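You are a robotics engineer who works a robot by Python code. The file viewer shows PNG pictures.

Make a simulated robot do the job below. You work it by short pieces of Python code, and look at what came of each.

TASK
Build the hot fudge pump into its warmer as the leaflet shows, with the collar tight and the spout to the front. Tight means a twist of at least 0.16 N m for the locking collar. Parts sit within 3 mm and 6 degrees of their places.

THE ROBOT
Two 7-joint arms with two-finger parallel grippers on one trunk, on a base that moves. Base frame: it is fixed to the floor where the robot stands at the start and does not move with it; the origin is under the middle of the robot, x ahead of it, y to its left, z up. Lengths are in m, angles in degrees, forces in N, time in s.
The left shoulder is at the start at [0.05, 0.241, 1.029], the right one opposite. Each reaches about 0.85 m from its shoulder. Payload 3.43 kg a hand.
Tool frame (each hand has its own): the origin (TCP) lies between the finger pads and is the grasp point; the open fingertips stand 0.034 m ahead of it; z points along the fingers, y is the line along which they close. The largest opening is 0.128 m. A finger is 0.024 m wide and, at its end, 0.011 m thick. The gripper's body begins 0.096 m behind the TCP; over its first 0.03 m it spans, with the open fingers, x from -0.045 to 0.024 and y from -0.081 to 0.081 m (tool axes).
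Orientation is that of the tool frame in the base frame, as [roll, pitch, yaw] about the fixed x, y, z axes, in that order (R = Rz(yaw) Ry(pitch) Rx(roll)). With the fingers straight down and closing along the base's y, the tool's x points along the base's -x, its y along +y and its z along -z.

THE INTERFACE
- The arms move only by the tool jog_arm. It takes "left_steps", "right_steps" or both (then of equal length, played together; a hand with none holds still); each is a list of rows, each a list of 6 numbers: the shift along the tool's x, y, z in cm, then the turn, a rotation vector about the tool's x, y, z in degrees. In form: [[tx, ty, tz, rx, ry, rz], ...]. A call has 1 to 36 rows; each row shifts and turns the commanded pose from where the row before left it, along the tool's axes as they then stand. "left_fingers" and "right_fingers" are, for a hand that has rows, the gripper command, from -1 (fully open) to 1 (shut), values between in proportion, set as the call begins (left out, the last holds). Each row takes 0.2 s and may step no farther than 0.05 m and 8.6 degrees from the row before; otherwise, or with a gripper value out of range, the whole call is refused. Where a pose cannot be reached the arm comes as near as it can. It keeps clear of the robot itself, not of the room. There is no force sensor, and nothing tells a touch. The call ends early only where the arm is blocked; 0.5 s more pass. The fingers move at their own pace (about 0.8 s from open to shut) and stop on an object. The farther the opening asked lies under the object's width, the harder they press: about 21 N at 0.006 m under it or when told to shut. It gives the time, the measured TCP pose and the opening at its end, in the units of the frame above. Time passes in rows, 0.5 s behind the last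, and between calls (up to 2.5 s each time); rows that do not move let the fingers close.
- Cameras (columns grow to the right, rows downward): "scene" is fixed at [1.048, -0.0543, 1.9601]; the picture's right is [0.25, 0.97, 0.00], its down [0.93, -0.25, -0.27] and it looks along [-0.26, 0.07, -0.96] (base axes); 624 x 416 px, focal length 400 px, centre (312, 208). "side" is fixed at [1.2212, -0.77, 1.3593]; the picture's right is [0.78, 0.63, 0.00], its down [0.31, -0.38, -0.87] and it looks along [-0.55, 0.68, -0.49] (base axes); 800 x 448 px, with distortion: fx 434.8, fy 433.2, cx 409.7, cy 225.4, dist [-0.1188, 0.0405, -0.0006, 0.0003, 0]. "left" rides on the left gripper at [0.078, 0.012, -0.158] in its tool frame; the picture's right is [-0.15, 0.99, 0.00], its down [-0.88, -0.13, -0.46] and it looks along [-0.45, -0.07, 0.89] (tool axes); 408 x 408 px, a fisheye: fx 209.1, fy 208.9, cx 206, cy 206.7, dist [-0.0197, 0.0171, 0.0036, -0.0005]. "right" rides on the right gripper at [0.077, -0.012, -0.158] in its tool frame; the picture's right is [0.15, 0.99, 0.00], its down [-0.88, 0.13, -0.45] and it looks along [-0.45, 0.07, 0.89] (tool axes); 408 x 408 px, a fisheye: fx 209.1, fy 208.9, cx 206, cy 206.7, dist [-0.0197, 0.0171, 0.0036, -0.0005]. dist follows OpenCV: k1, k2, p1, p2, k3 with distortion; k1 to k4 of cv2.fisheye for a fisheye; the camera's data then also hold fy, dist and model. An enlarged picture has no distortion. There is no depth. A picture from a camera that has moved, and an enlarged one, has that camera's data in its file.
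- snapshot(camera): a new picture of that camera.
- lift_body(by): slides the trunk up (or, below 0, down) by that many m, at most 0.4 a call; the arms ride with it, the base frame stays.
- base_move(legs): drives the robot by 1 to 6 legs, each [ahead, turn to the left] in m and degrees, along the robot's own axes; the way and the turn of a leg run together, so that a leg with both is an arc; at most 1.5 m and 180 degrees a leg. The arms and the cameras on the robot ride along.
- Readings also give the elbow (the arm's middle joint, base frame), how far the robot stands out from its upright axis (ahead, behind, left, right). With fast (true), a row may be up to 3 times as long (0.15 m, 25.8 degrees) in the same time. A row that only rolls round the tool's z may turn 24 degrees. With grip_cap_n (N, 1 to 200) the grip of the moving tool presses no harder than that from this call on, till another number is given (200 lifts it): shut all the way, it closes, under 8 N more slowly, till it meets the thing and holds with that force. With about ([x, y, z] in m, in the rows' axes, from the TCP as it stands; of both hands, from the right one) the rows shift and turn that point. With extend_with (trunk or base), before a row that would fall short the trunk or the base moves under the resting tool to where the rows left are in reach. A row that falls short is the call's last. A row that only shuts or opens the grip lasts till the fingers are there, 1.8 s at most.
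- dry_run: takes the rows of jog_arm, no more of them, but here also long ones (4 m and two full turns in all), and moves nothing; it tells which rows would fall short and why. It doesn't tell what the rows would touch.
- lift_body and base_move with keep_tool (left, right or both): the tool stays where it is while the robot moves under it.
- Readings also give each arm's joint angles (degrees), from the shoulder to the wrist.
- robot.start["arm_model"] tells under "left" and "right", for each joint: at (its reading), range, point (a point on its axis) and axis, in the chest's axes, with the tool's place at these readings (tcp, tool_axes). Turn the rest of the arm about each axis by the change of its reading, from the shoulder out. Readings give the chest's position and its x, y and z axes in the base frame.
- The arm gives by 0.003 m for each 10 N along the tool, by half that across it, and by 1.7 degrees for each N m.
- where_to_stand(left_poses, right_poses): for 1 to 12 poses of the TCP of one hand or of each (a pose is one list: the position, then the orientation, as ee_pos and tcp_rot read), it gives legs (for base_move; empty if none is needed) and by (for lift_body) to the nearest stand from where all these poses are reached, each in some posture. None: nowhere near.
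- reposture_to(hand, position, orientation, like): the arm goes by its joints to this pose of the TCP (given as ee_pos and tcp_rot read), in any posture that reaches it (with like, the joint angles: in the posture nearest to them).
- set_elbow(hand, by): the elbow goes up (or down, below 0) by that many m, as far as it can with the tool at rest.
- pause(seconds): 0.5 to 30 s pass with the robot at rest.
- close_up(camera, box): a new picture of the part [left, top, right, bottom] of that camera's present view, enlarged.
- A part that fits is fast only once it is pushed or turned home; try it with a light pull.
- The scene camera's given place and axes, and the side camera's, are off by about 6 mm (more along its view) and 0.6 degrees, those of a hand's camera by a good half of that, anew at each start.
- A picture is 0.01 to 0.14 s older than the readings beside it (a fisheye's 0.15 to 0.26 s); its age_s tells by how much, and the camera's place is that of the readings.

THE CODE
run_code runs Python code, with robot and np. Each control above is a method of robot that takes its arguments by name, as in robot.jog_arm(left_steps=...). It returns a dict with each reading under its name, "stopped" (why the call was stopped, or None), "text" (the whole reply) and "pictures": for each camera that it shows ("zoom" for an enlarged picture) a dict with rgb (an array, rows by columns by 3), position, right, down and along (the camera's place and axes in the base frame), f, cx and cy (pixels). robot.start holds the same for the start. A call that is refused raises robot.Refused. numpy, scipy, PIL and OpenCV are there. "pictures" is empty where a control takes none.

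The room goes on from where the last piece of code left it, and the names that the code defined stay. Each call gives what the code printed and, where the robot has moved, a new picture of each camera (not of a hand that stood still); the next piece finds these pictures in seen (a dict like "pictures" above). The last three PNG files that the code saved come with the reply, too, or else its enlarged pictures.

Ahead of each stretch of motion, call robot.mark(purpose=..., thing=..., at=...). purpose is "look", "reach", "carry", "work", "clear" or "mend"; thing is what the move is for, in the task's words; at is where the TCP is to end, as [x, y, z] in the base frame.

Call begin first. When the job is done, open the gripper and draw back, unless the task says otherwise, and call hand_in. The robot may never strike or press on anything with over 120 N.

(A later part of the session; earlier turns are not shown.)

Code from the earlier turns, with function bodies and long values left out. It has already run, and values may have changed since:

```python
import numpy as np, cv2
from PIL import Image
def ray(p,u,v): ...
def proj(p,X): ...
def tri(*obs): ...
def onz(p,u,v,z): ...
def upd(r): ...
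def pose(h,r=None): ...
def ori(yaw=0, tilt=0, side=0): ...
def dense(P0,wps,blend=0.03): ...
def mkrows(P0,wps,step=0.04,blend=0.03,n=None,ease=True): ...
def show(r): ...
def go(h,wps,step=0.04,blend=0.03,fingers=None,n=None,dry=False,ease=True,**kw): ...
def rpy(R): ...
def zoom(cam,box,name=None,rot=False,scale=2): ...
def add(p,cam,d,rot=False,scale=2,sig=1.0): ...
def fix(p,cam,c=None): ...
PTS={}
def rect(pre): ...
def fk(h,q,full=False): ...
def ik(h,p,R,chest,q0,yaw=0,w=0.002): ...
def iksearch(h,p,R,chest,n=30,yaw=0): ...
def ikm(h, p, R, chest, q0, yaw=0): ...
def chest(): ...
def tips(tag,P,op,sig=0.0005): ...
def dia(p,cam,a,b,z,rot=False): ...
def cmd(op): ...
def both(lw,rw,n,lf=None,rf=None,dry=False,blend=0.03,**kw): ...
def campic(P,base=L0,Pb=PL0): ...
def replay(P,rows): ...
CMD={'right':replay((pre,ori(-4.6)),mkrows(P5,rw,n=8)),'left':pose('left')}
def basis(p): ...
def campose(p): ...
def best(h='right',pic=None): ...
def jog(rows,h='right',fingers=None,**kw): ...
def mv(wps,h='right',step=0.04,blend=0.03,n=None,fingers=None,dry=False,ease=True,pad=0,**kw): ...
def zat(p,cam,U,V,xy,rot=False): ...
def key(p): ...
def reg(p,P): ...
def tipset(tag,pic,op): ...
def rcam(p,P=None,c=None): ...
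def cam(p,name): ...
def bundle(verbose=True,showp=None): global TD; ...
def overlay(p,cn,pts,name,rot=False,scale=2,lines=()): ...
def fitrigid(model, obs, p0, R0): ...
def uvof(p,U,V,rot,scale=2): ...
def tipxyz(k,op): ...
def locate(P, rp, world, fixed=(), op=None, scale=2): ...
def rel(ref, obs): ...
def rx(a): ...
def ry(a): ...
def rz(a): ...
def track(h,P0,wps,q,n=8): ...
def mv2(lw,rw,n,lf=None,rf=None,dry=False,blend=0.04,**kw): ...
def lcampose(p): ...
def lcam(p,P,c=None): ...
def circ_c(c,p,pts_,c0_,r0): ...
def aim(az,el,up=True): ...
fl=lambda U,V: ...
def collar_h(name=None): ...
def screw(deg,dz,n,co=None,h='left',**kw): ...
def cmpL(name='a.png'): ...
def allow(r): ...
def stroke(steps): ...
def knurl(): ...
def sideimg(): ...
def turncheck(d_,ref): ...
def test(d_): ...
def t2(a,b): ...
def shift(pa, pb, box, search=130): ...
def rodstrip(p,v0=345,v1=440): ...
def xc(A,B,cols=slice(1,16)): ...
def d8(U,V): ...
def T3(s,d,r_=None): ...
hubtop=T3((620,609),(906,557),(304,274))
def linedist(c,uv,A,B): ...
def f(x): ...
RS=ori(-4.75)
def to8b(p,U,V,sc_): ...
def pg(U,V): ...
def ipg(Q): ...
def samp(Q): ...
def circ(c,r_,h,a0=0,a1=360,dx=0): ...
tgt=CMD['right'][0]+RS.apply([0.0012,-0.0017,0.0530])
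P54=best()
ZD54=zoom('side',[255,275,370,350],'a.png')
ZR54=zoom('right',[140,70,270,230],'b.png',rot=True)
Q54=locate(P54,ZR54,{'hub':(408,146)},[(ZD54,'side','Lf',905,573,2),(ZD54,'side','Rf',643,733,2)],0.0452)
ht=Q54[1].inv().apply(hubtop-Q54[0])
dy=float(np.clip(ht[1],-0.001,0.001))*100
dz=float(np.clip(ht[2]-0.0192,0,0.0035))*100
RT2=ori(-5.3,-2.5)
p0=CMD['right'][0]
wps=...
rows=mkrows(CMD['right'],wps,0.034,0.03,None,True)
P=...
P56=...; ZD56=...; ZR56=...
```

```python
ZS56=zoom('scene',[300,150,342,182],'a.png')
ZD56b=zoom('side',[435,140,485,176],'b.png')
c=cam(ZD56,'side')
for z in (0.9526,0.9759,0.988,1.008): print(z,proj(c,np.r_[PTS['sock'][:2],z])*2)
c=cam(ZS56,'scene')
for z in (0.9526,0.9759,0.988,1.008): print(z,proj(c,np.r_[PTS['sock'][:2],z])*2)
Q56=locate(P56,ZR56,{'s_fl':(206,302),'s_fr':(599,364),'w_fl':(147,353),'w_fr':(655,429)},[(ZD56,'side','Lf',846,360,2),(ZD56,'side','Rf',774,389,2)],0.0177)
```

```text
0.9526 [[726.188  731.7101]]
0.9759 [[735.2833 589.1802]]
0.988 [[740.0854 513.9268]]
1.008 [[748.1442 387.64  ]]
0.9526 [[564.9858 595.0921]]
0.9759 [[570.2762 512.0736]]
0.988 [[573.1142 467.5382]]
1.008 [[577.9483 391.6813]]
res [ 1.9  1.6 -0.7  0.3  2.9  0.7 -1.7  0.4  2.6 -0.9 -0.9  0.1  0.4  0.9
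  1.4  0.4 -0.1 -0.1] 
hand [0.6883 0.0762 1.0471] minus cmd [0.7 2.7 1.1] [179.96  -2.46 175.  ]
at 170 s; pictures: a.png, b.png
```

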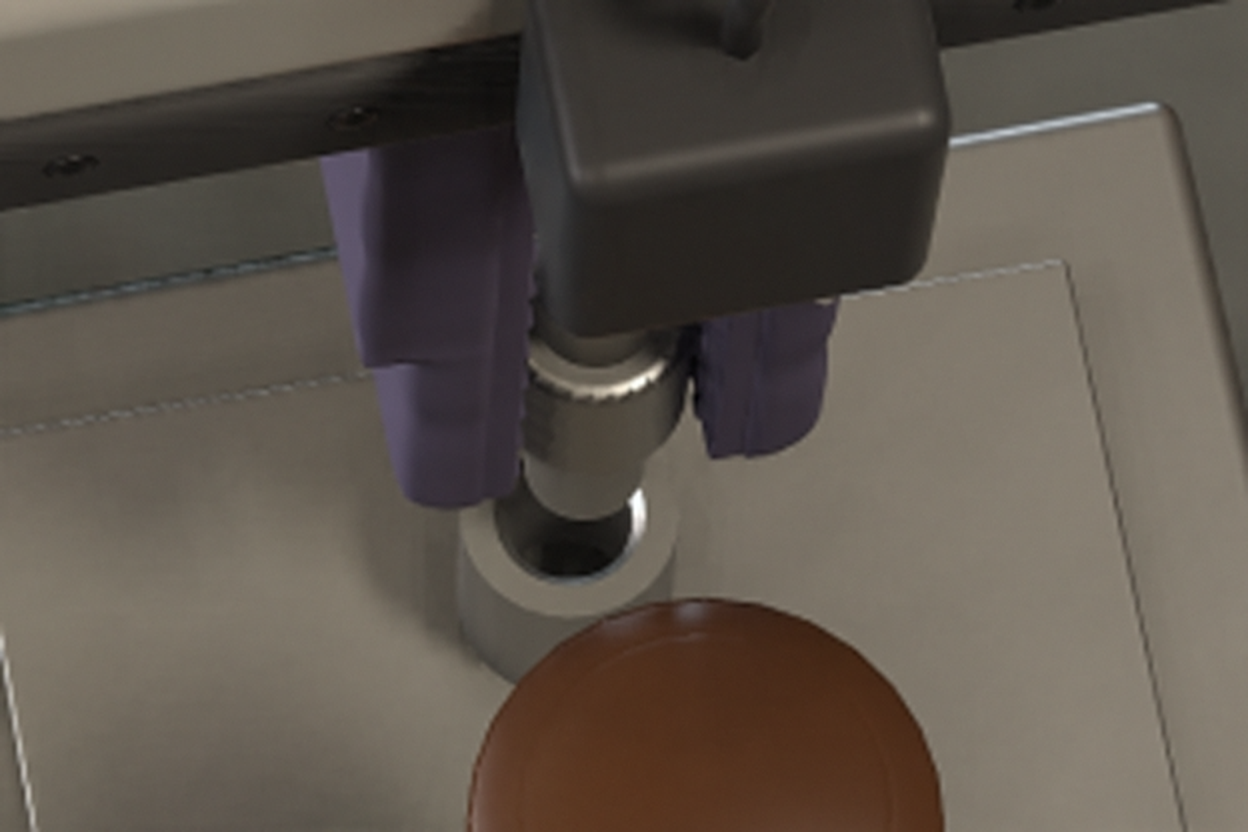

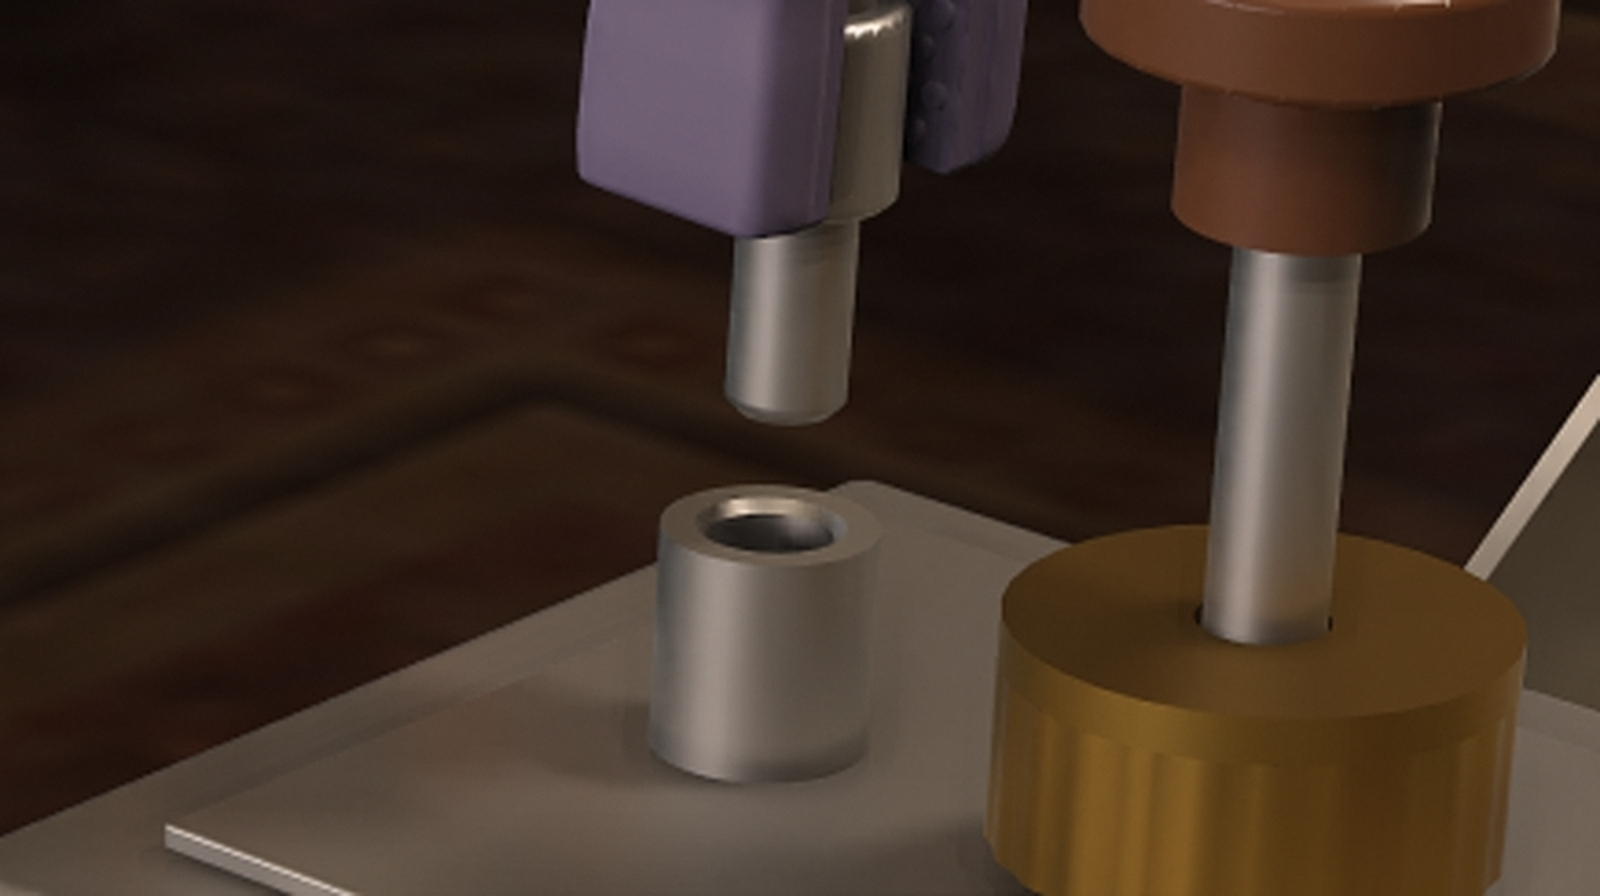

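```python
X=rel(PTS['sock'],[(ZD56b,'side',(786.5,394),(770,524),2),(ZS56,'scene',(585,463),(570,513),2)])
print('stem end in tool',Q56[1].inv().apply(X-Q56[0]))
c=cam(ZD56b,'side');u=proj(c,[np.r_[X[:2],X[2]],np.r_[X[:2],X[2]+0.018]])*2;print('vertical slope',(u[1,0]-u[0,0])/(u[1,1]-u[0,1]))
g=ZD56b['rgb'].astype(float).mean(2);E=[]
for v in range(125,190,4):
    d=np.diff(g[v,350:445]);i=np.argmax(d[:30]);j=55+np.argmin(d[55:])
    wl=np.clip(d[i-2:i+3],0,None);wr=np.clip(-d[j-2:j+3],0,None)
    E.append((v,350+i-2+(wl*np.arange(5)).sum()/wl.sum(),350+j-2+(wr*np.arange(5)).sum()/wr.sum()))
E=np.array(E);print('stem slopes',np.polyfit(E[:,0],E[:,1],1)[0],np.polyfit(E[:,0],E[:,2],1)[0])
```

```text
ref shift side [-1.   0.3]
 ref shift scene [ 0.1 -0.5]
X [0.6876 0.076  0.9892] minus ref mm [ 0.23  1.16 13.35] miss [0. 0.]
stem end in tool [-0.0018 -0.0002  0.0578]
vertical slope -0.06421848335135606
stem slopes -0.07024419279929758 -0.07925994679555692
at 170 s; pictures: none, as the robot has not moved
```

```python
RT3=ori(-5.5,-2.05)
p0=CMD['right'][0]+np.array([-0.0006,-0.0011,0])
r=mv([(p0+[0,0,-0.005],RT3),(p0+[0,0,-0.024],RT3)],n=7,blend=0.003)
P57=best()
ZD57=zoom('side',[420,125,505,180],'a.png')
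ZR57=zoom('right',[140,70,270,230],'b.png',rot=True)
print('finger',shift(ZD56,ZD57,(600,40,800,300),search=200))
```

```text
stopped None t 171.3 open 0.0177 q [104.3, -0.4, -91.5, 84.8, -73.9, 89.6, -90.1]
 cmd [0.687  0.0724 1.022 ] best [0.6863 0.0749 1.0223] diff mm [-0.7  2.5  0.3] rot diff [ 0.13 -0.32 -0.15] rpy [179.84  -1.74 174.35]
finger (-22, 161, 0.96)
at 171 s; pictures: scene, right, side, a.png, b.png
```

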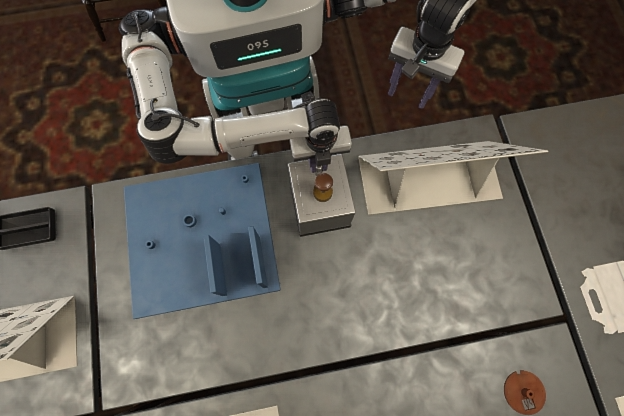

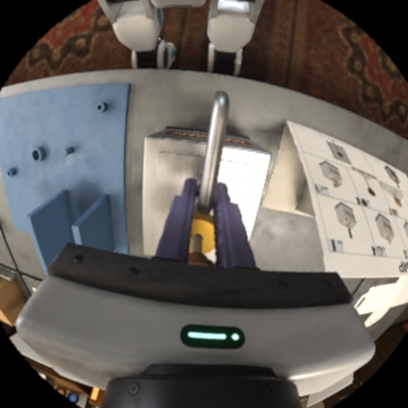

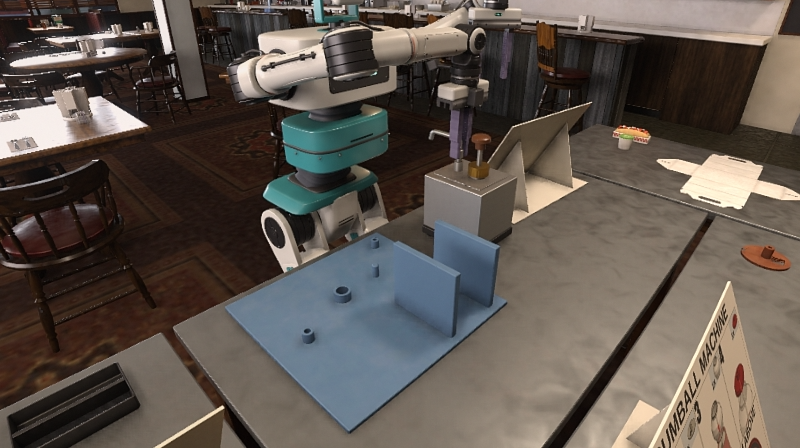

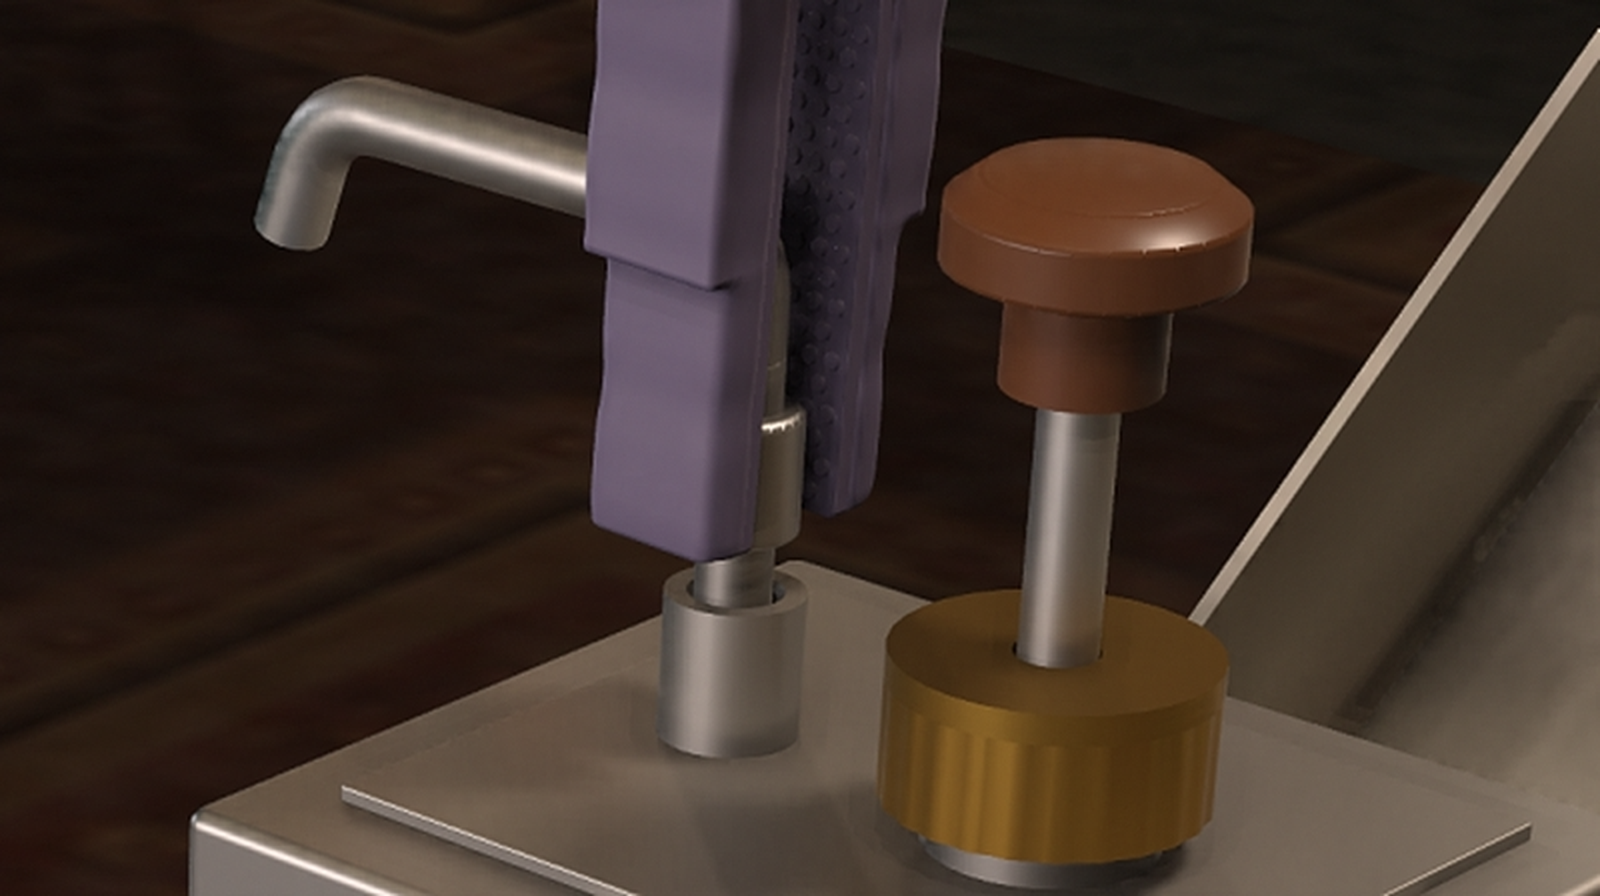

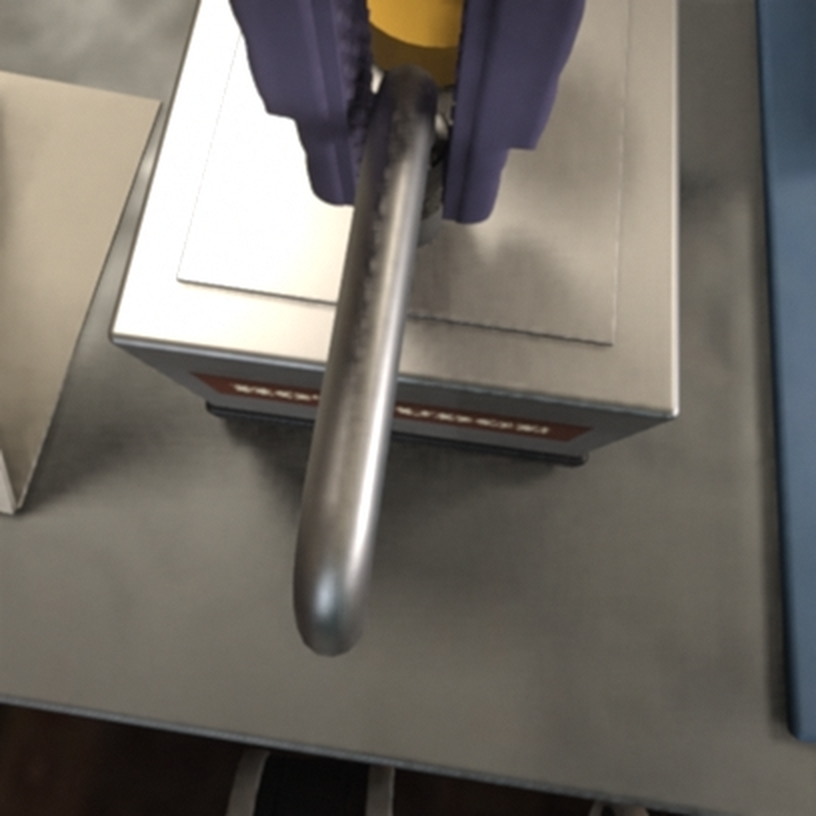

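```python
tgt=CMD['right'][0]+np.array([0.0003,0.0002,-0.0165])
robot.mark(purpose='work',thing='spout',at=list(tgt))
r=mv([(tgt,RT3)],n=6)
P58=best()
ZD58=zoom('side',[420,125,505,180],'a.png')
ZR58=zoom('right',[140,70,270,230],'b.png',rot=True)
print('finger',shift(ZD57,ZD58,(580,200,780,460),search=200),'nozzle',shift(ZD57,ZD58,(240,60,480,260),search=130))
```

```text
stopped None t 172.6 open 0.0177 q [103.3, -0.4, -92.2, 84.9, -74.7, 88.8, -90.3]
 cmd [0.6873 0.0726 1.0055] best [0.6872 0.0737 1.0117] diff mm [-0.1  1.1  6.2] rot diff [ 0.16 -0.18 -0.03] rpy [179.82  -1.89 174.48]
finger (-2, 61, 0.991) nozzle (-2, 59, 0.986)
at 173 s; pictures: scene, right, side, a.png, b.png
```

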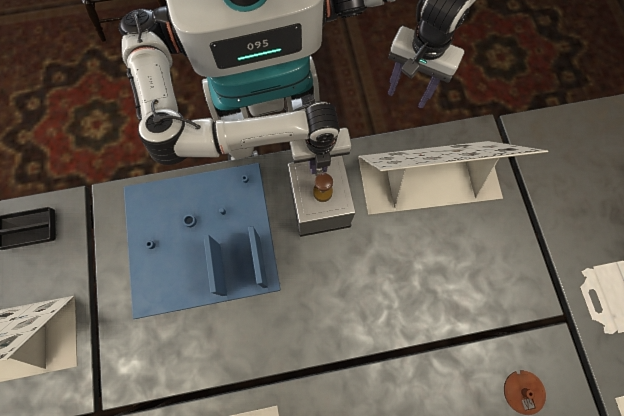

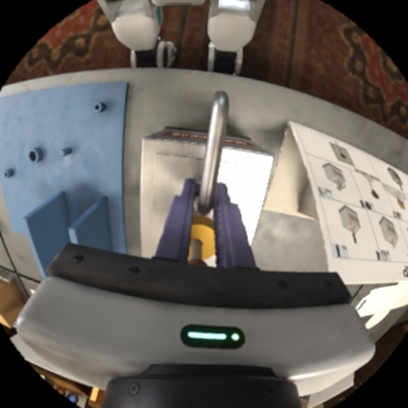

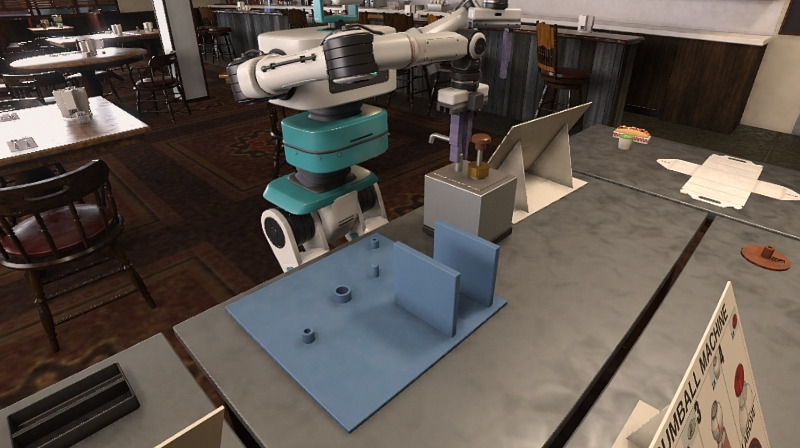

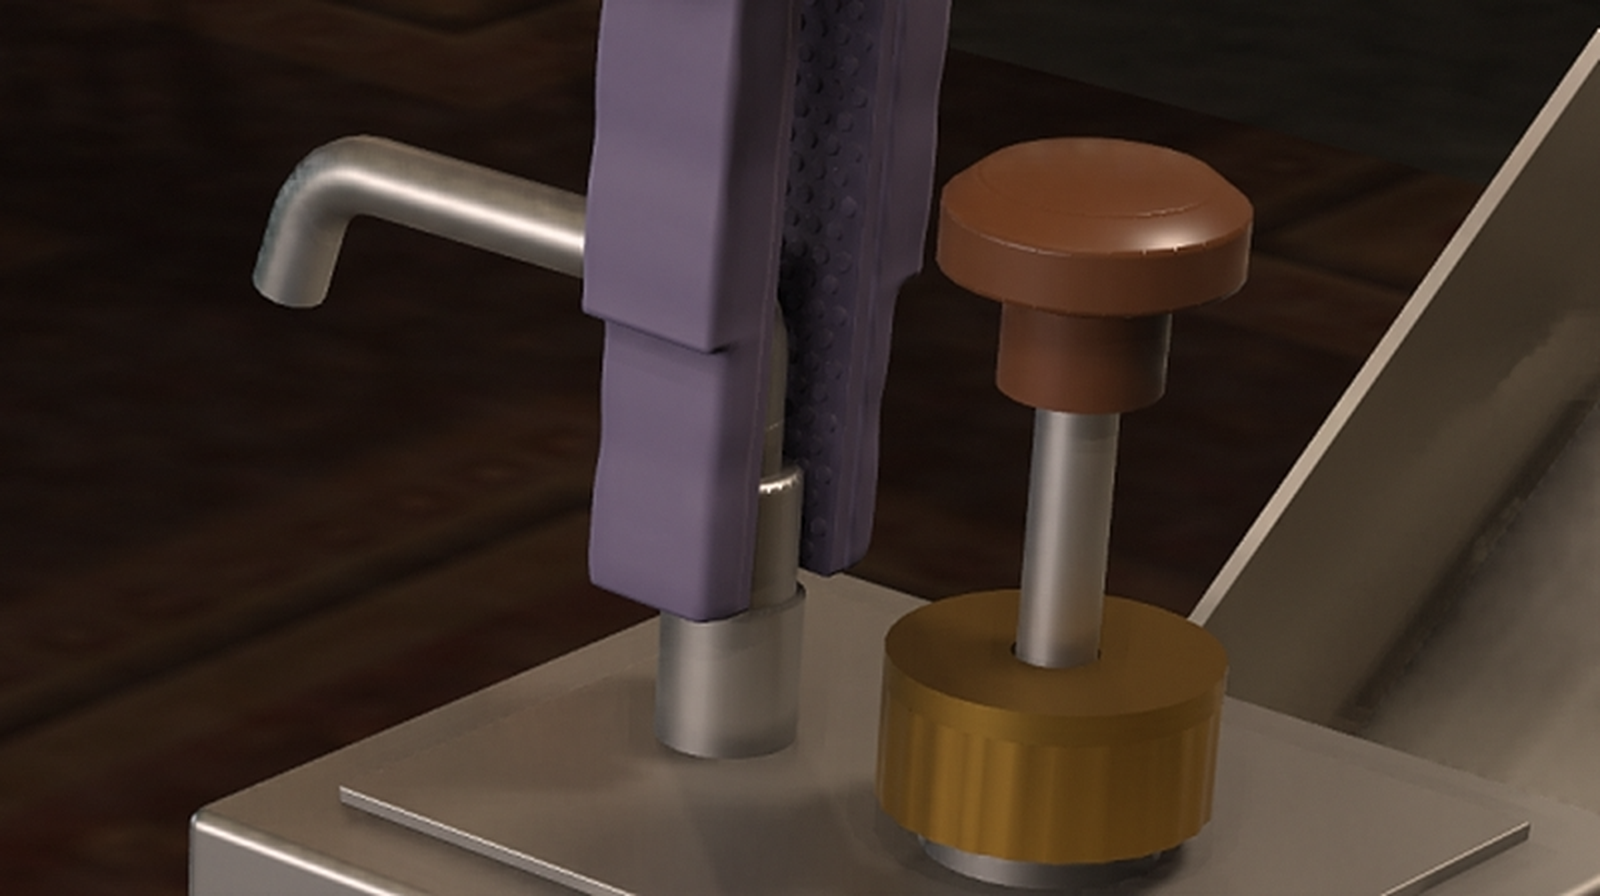

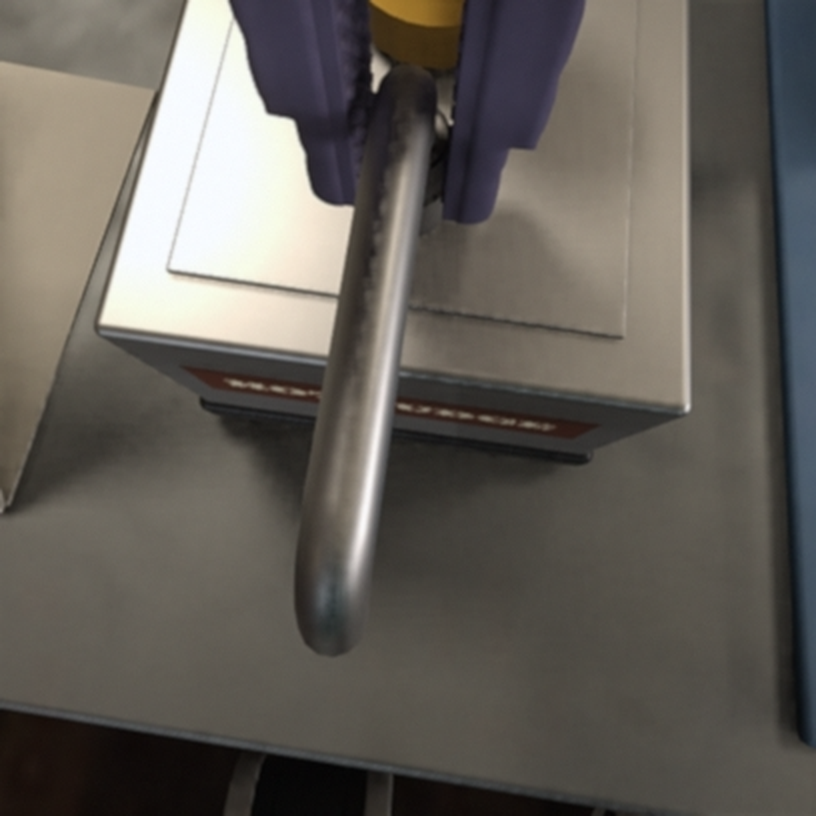

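```python
ZD58b=zoom('side',[432,145,482,182])
tgt=np.r_[CMD['right'][0][:2],1.0142]
robot.mark(purpose='work',thing='spout',at=list(tgt))
r=mv([(tgt,RT3)],n=3)
P59=best()
ZD59=zoom('side',[420,125,505,180],'a.png')
ZD59b=zoom('side',[432,145,482,182])
im=np.vstack([ZD58b['rgb'][:400],ZD59b['rgb'][:400]]);Image.fromarray(im).resize((1200,1200),Image.LANCZOS).save('b.png')
print('finger',shift(ZD58,ZD59,(578,260,778,520),search=50),'nozzle',shift(ZD58,ZD59,(240,120,480,320),search=50),'socket',shift(ZD58,ZD59,(640,660,820,780),search=40),'lid corner',shift(ZD58,ZD59,(320,760,440,840),search=30))
```

```text
stopped None t 173.4 open 0.0177 q [103.4, -0.4, -92.1, 85.0, -74.6, 89.0, -90.1]
 cmd [0.6873 0.0726 1.0142] best [0.6867 0.0737 1.0116] diff mm [-0.6  1.1 -2.6] rot diff [ 0.07 -0.19  0.01] rpy [179.91  -1.86 174.52]
finger (1, 0, 0.995) nozzle (1, 0, 0.998) socket (0, 0, 0.998) lid corner (0, 0, 0.997)
at 173 s; pictures: scene, side, a.png, b.png
```

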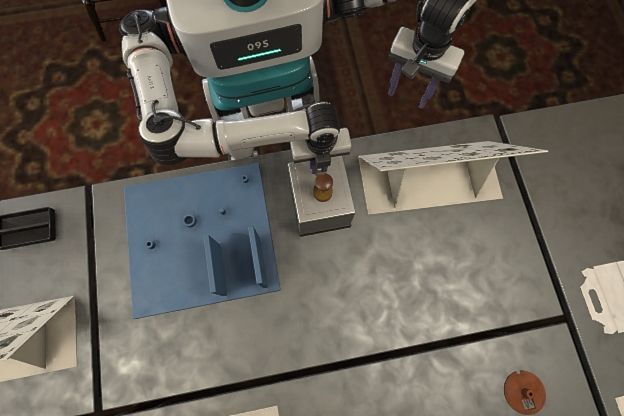

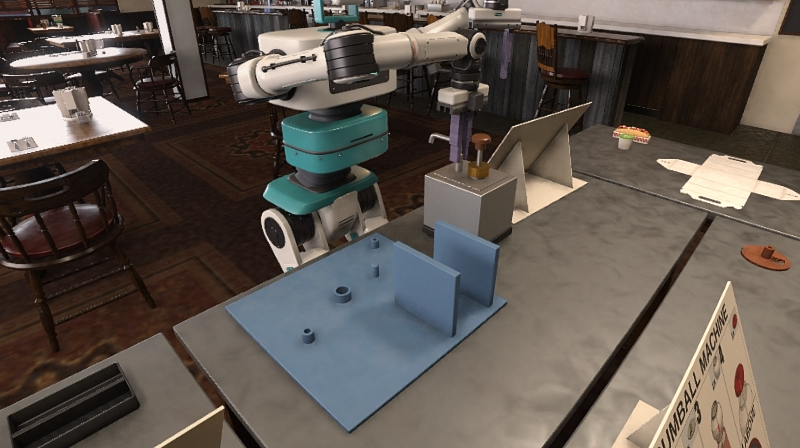

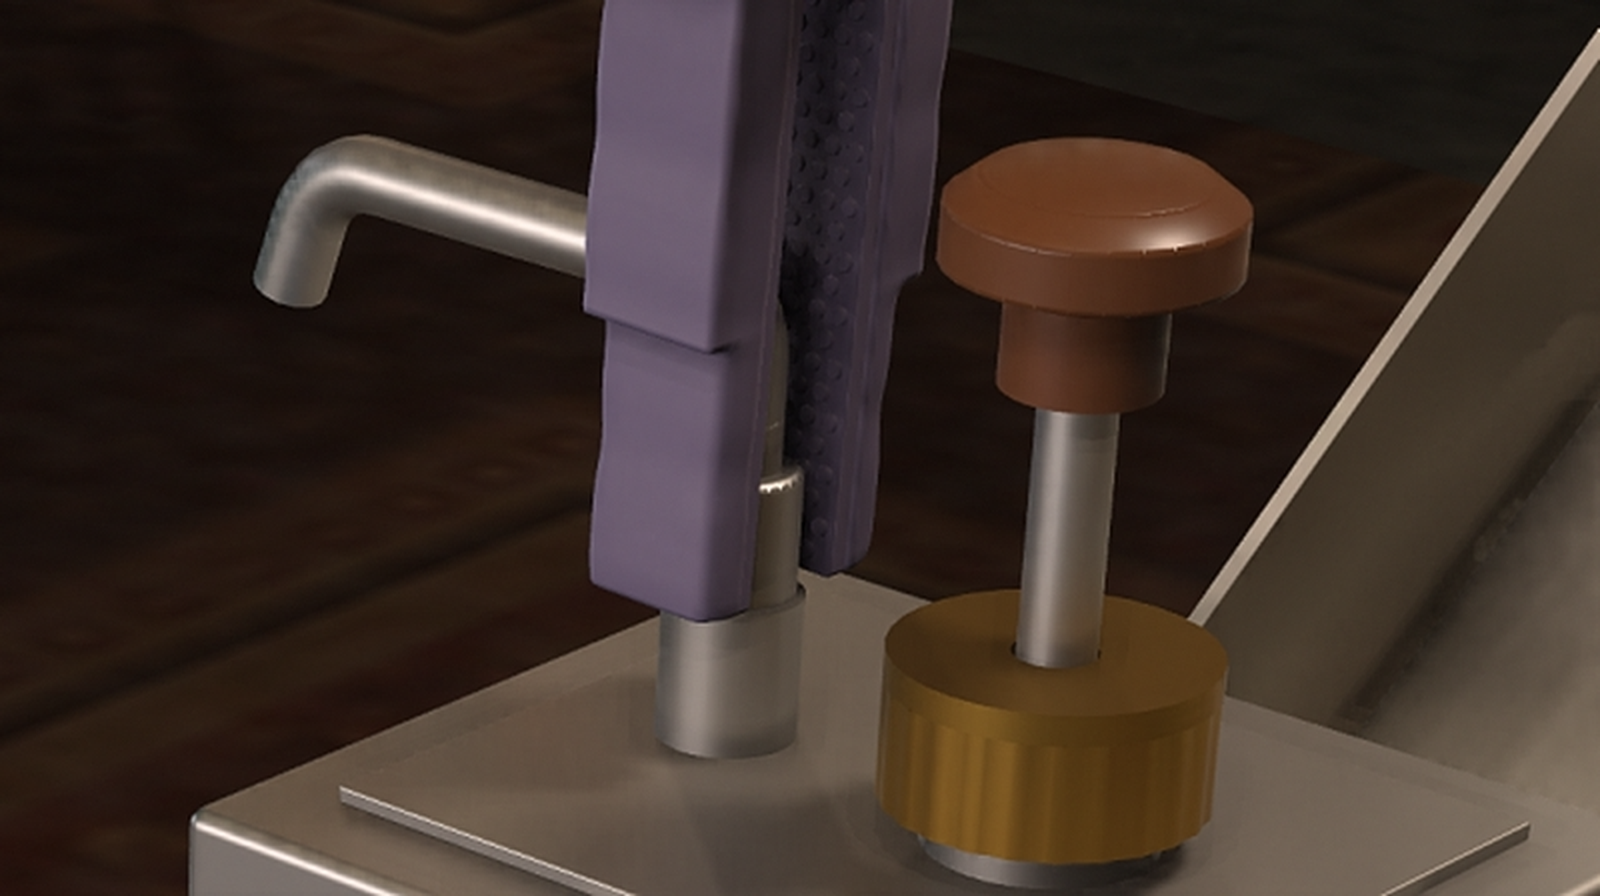

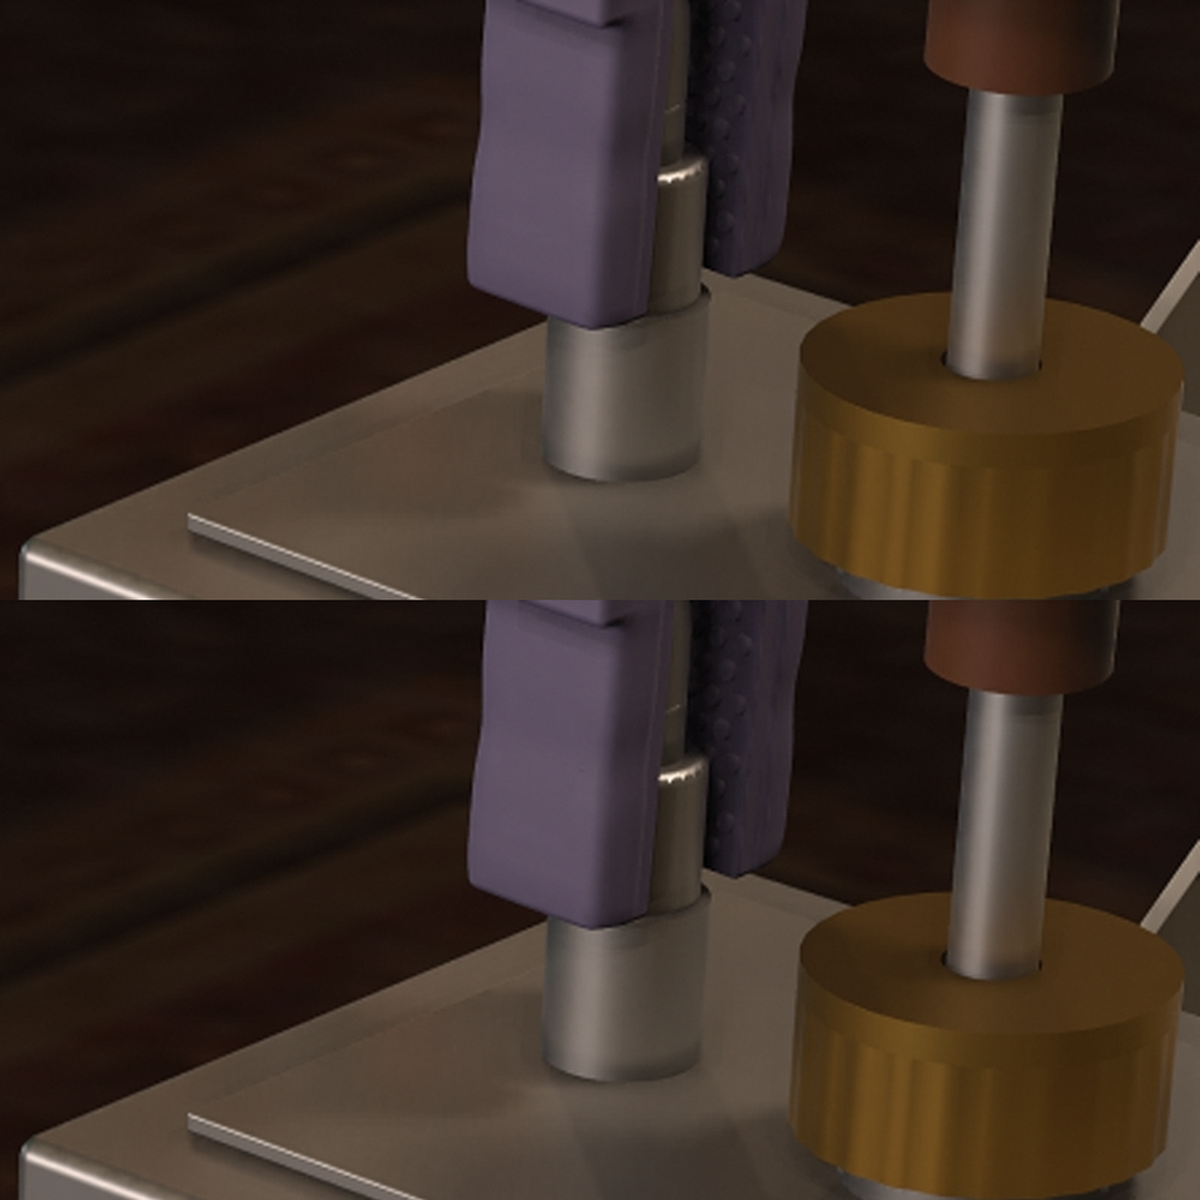

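```python
p0=CMD['right'][0]
end=np.array([0.63,-0.13,1.15])
wps=[(np.r_[p0[:2],1.115],RT3),(end,ori(-12))]
if mv(wps,dry=True):
    robot.mark(purpose='clear',thing='spout',at=list(end))
    r=jog([[0,0,0.2,0,0,0],[0]*6],fingers=cmd(0.064))
    if r['right_opening']>0.05:
        r=mv(wps,step=0.034)
ZD60=zoom('side',[405,120,530,245],'a.png')
ZS60=zoom('scene',[275,125,365,240],'b.png')
```

```text
9 every row is in reach
stopped None t 174.4 open 0.0643 q [103.3, -0.6, -92.3, 84.8, -74.7, 89.1, -90.3]
 cmd [0.6872 0.0726 1.0122] best [0.6866 0.0732 1.0108] diff mm [-0.7  0.6 -1.4] rot diff [-0.26 -0.18  0.24] rpy [-179.75   -1.85  174.73]
stopped None t 177.1 open 0.0643 q [119.3, 36.2, -82.4, 112.2, -58.0, 102.9, -87.6]
 cmd [ 0.63 -0.13  1.15] best [ 0.6336 -0.1285  1.1489] diff mm [ 3.6  1.5 -1.1] rot diff [ 0.07 -0.13  0.36] rpy [179.91   0.12 168.36]
at 177 s; pictures: scene, right, side, a.png, b.png
```

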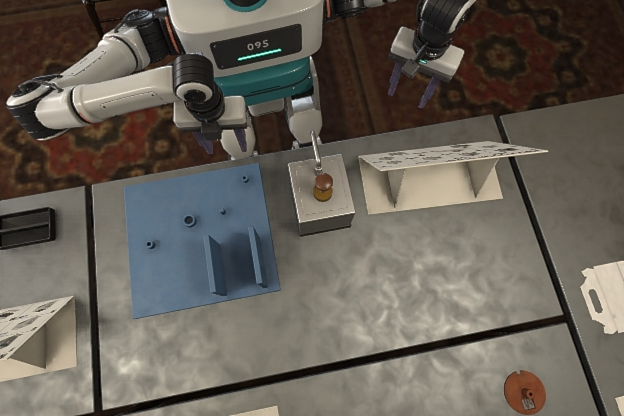

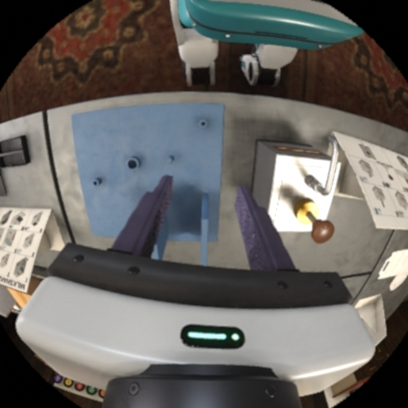

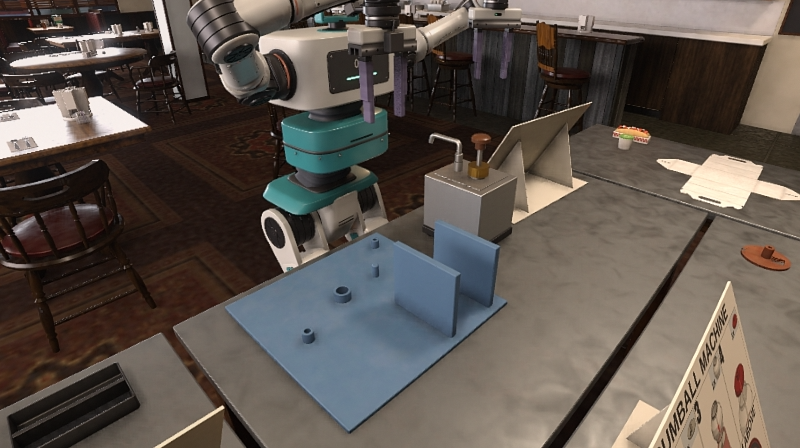

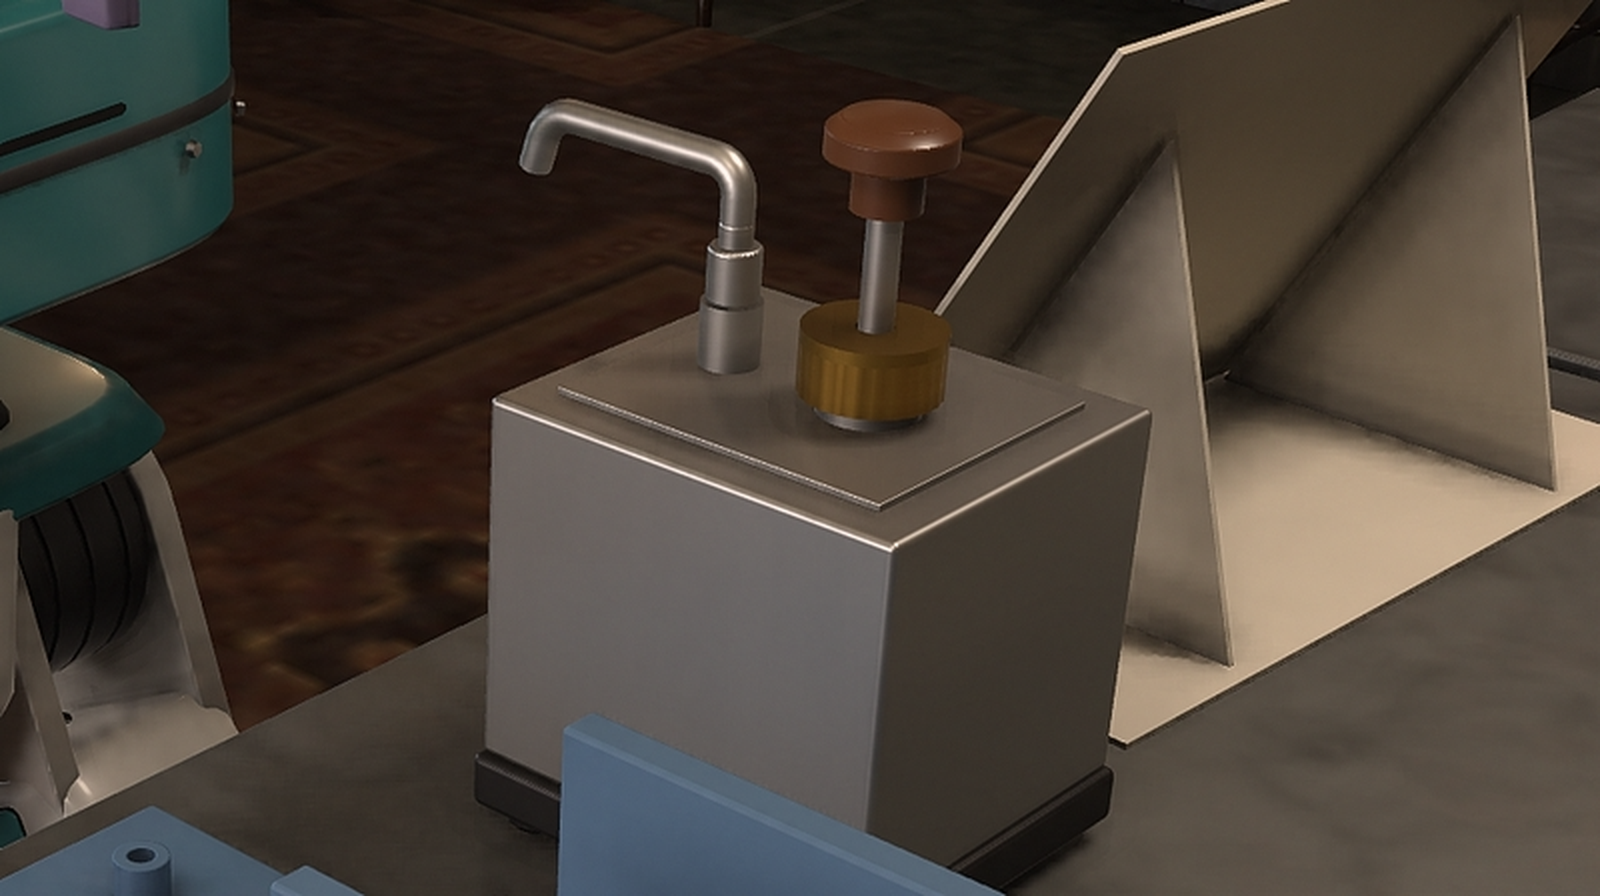

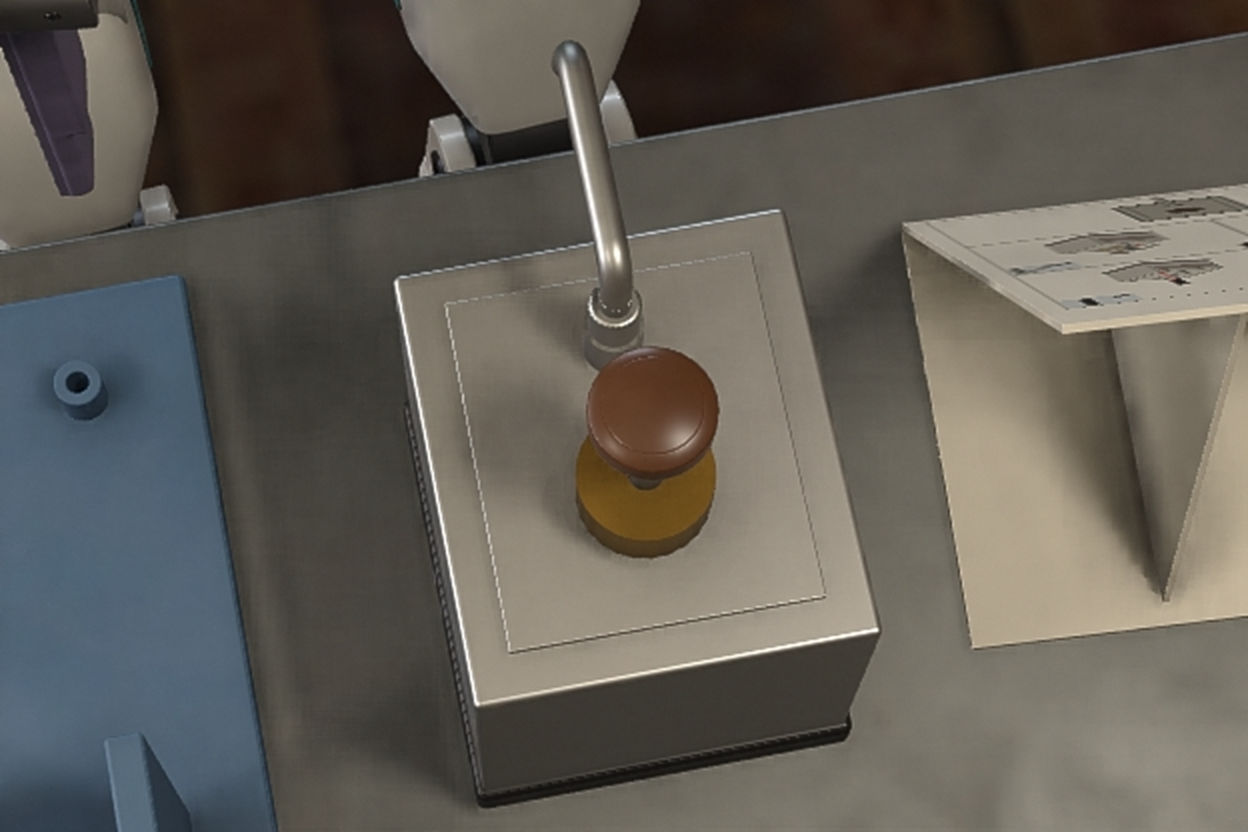

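```python
cs,cd=cam(ZS60,'scene'),cam(ZD60,'side')
def T2(s,d):
    X,e=tri((cs,s[0]/2,s[1]/2),(cd,d[0]/2,d[1]/2));return X
h=T2((614,310),(735,248));n=T2((567,62),(535,167));d=n-h
print('hub top',h,'nozzle',n,'heading',np.degrees(np.arctan2(-d[1],-d[0])))
L=[T2((446,304),(559,387)),T2((510,652),(880,504)),T2((825,597),(1084,404))]
W=[T2((396,278),(494,401)),T2((476,706),(893,547)),T2((879,630),(1151,411))]
for nm,Q in (('lid',L),('warmer',W)):
    e=Q[1]-Q[0];print(nm,'centre',(Q[0]+Q[2])/2,'yaw',np.degrees(np.arctan2(e[1],e[0])),'z',[round(q[2],4) for q in Q])
a=robot.start['pictures'];
s1=robot.snapshot(camera='scene')['pictures']['scene']['rgb'];s2=robot.snapshot(camera='side')['pictures']['side']['rgb']
Image.fromarray(np.vstack([a['scene']['rgb'],s1])).resize((936,1248)).save('a.png')
Image.fromarray(np.vstack([a['side']['rgb'],s2])).resize((1200,1344)).save('b.png')
```

```text
hub top [0.6888 0.0727 0.9952] nozzle [0.5953 0.0823 1.0014] heading -5.871297962906039
lid centre [0.7273 0.0703 0.9525] yaw -5.375878240138977 z [np.float64(0.9526), np.float64(0.9531), np.float64(0.9524)]
warmer centre [0.7273 0.0708 0.9486] yaw -4.994150424399573 z [np.float64(0.9478), np.float64(0.949), np.float64(0.9494)]
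at 177 s; pictures: a.png, b.png
```

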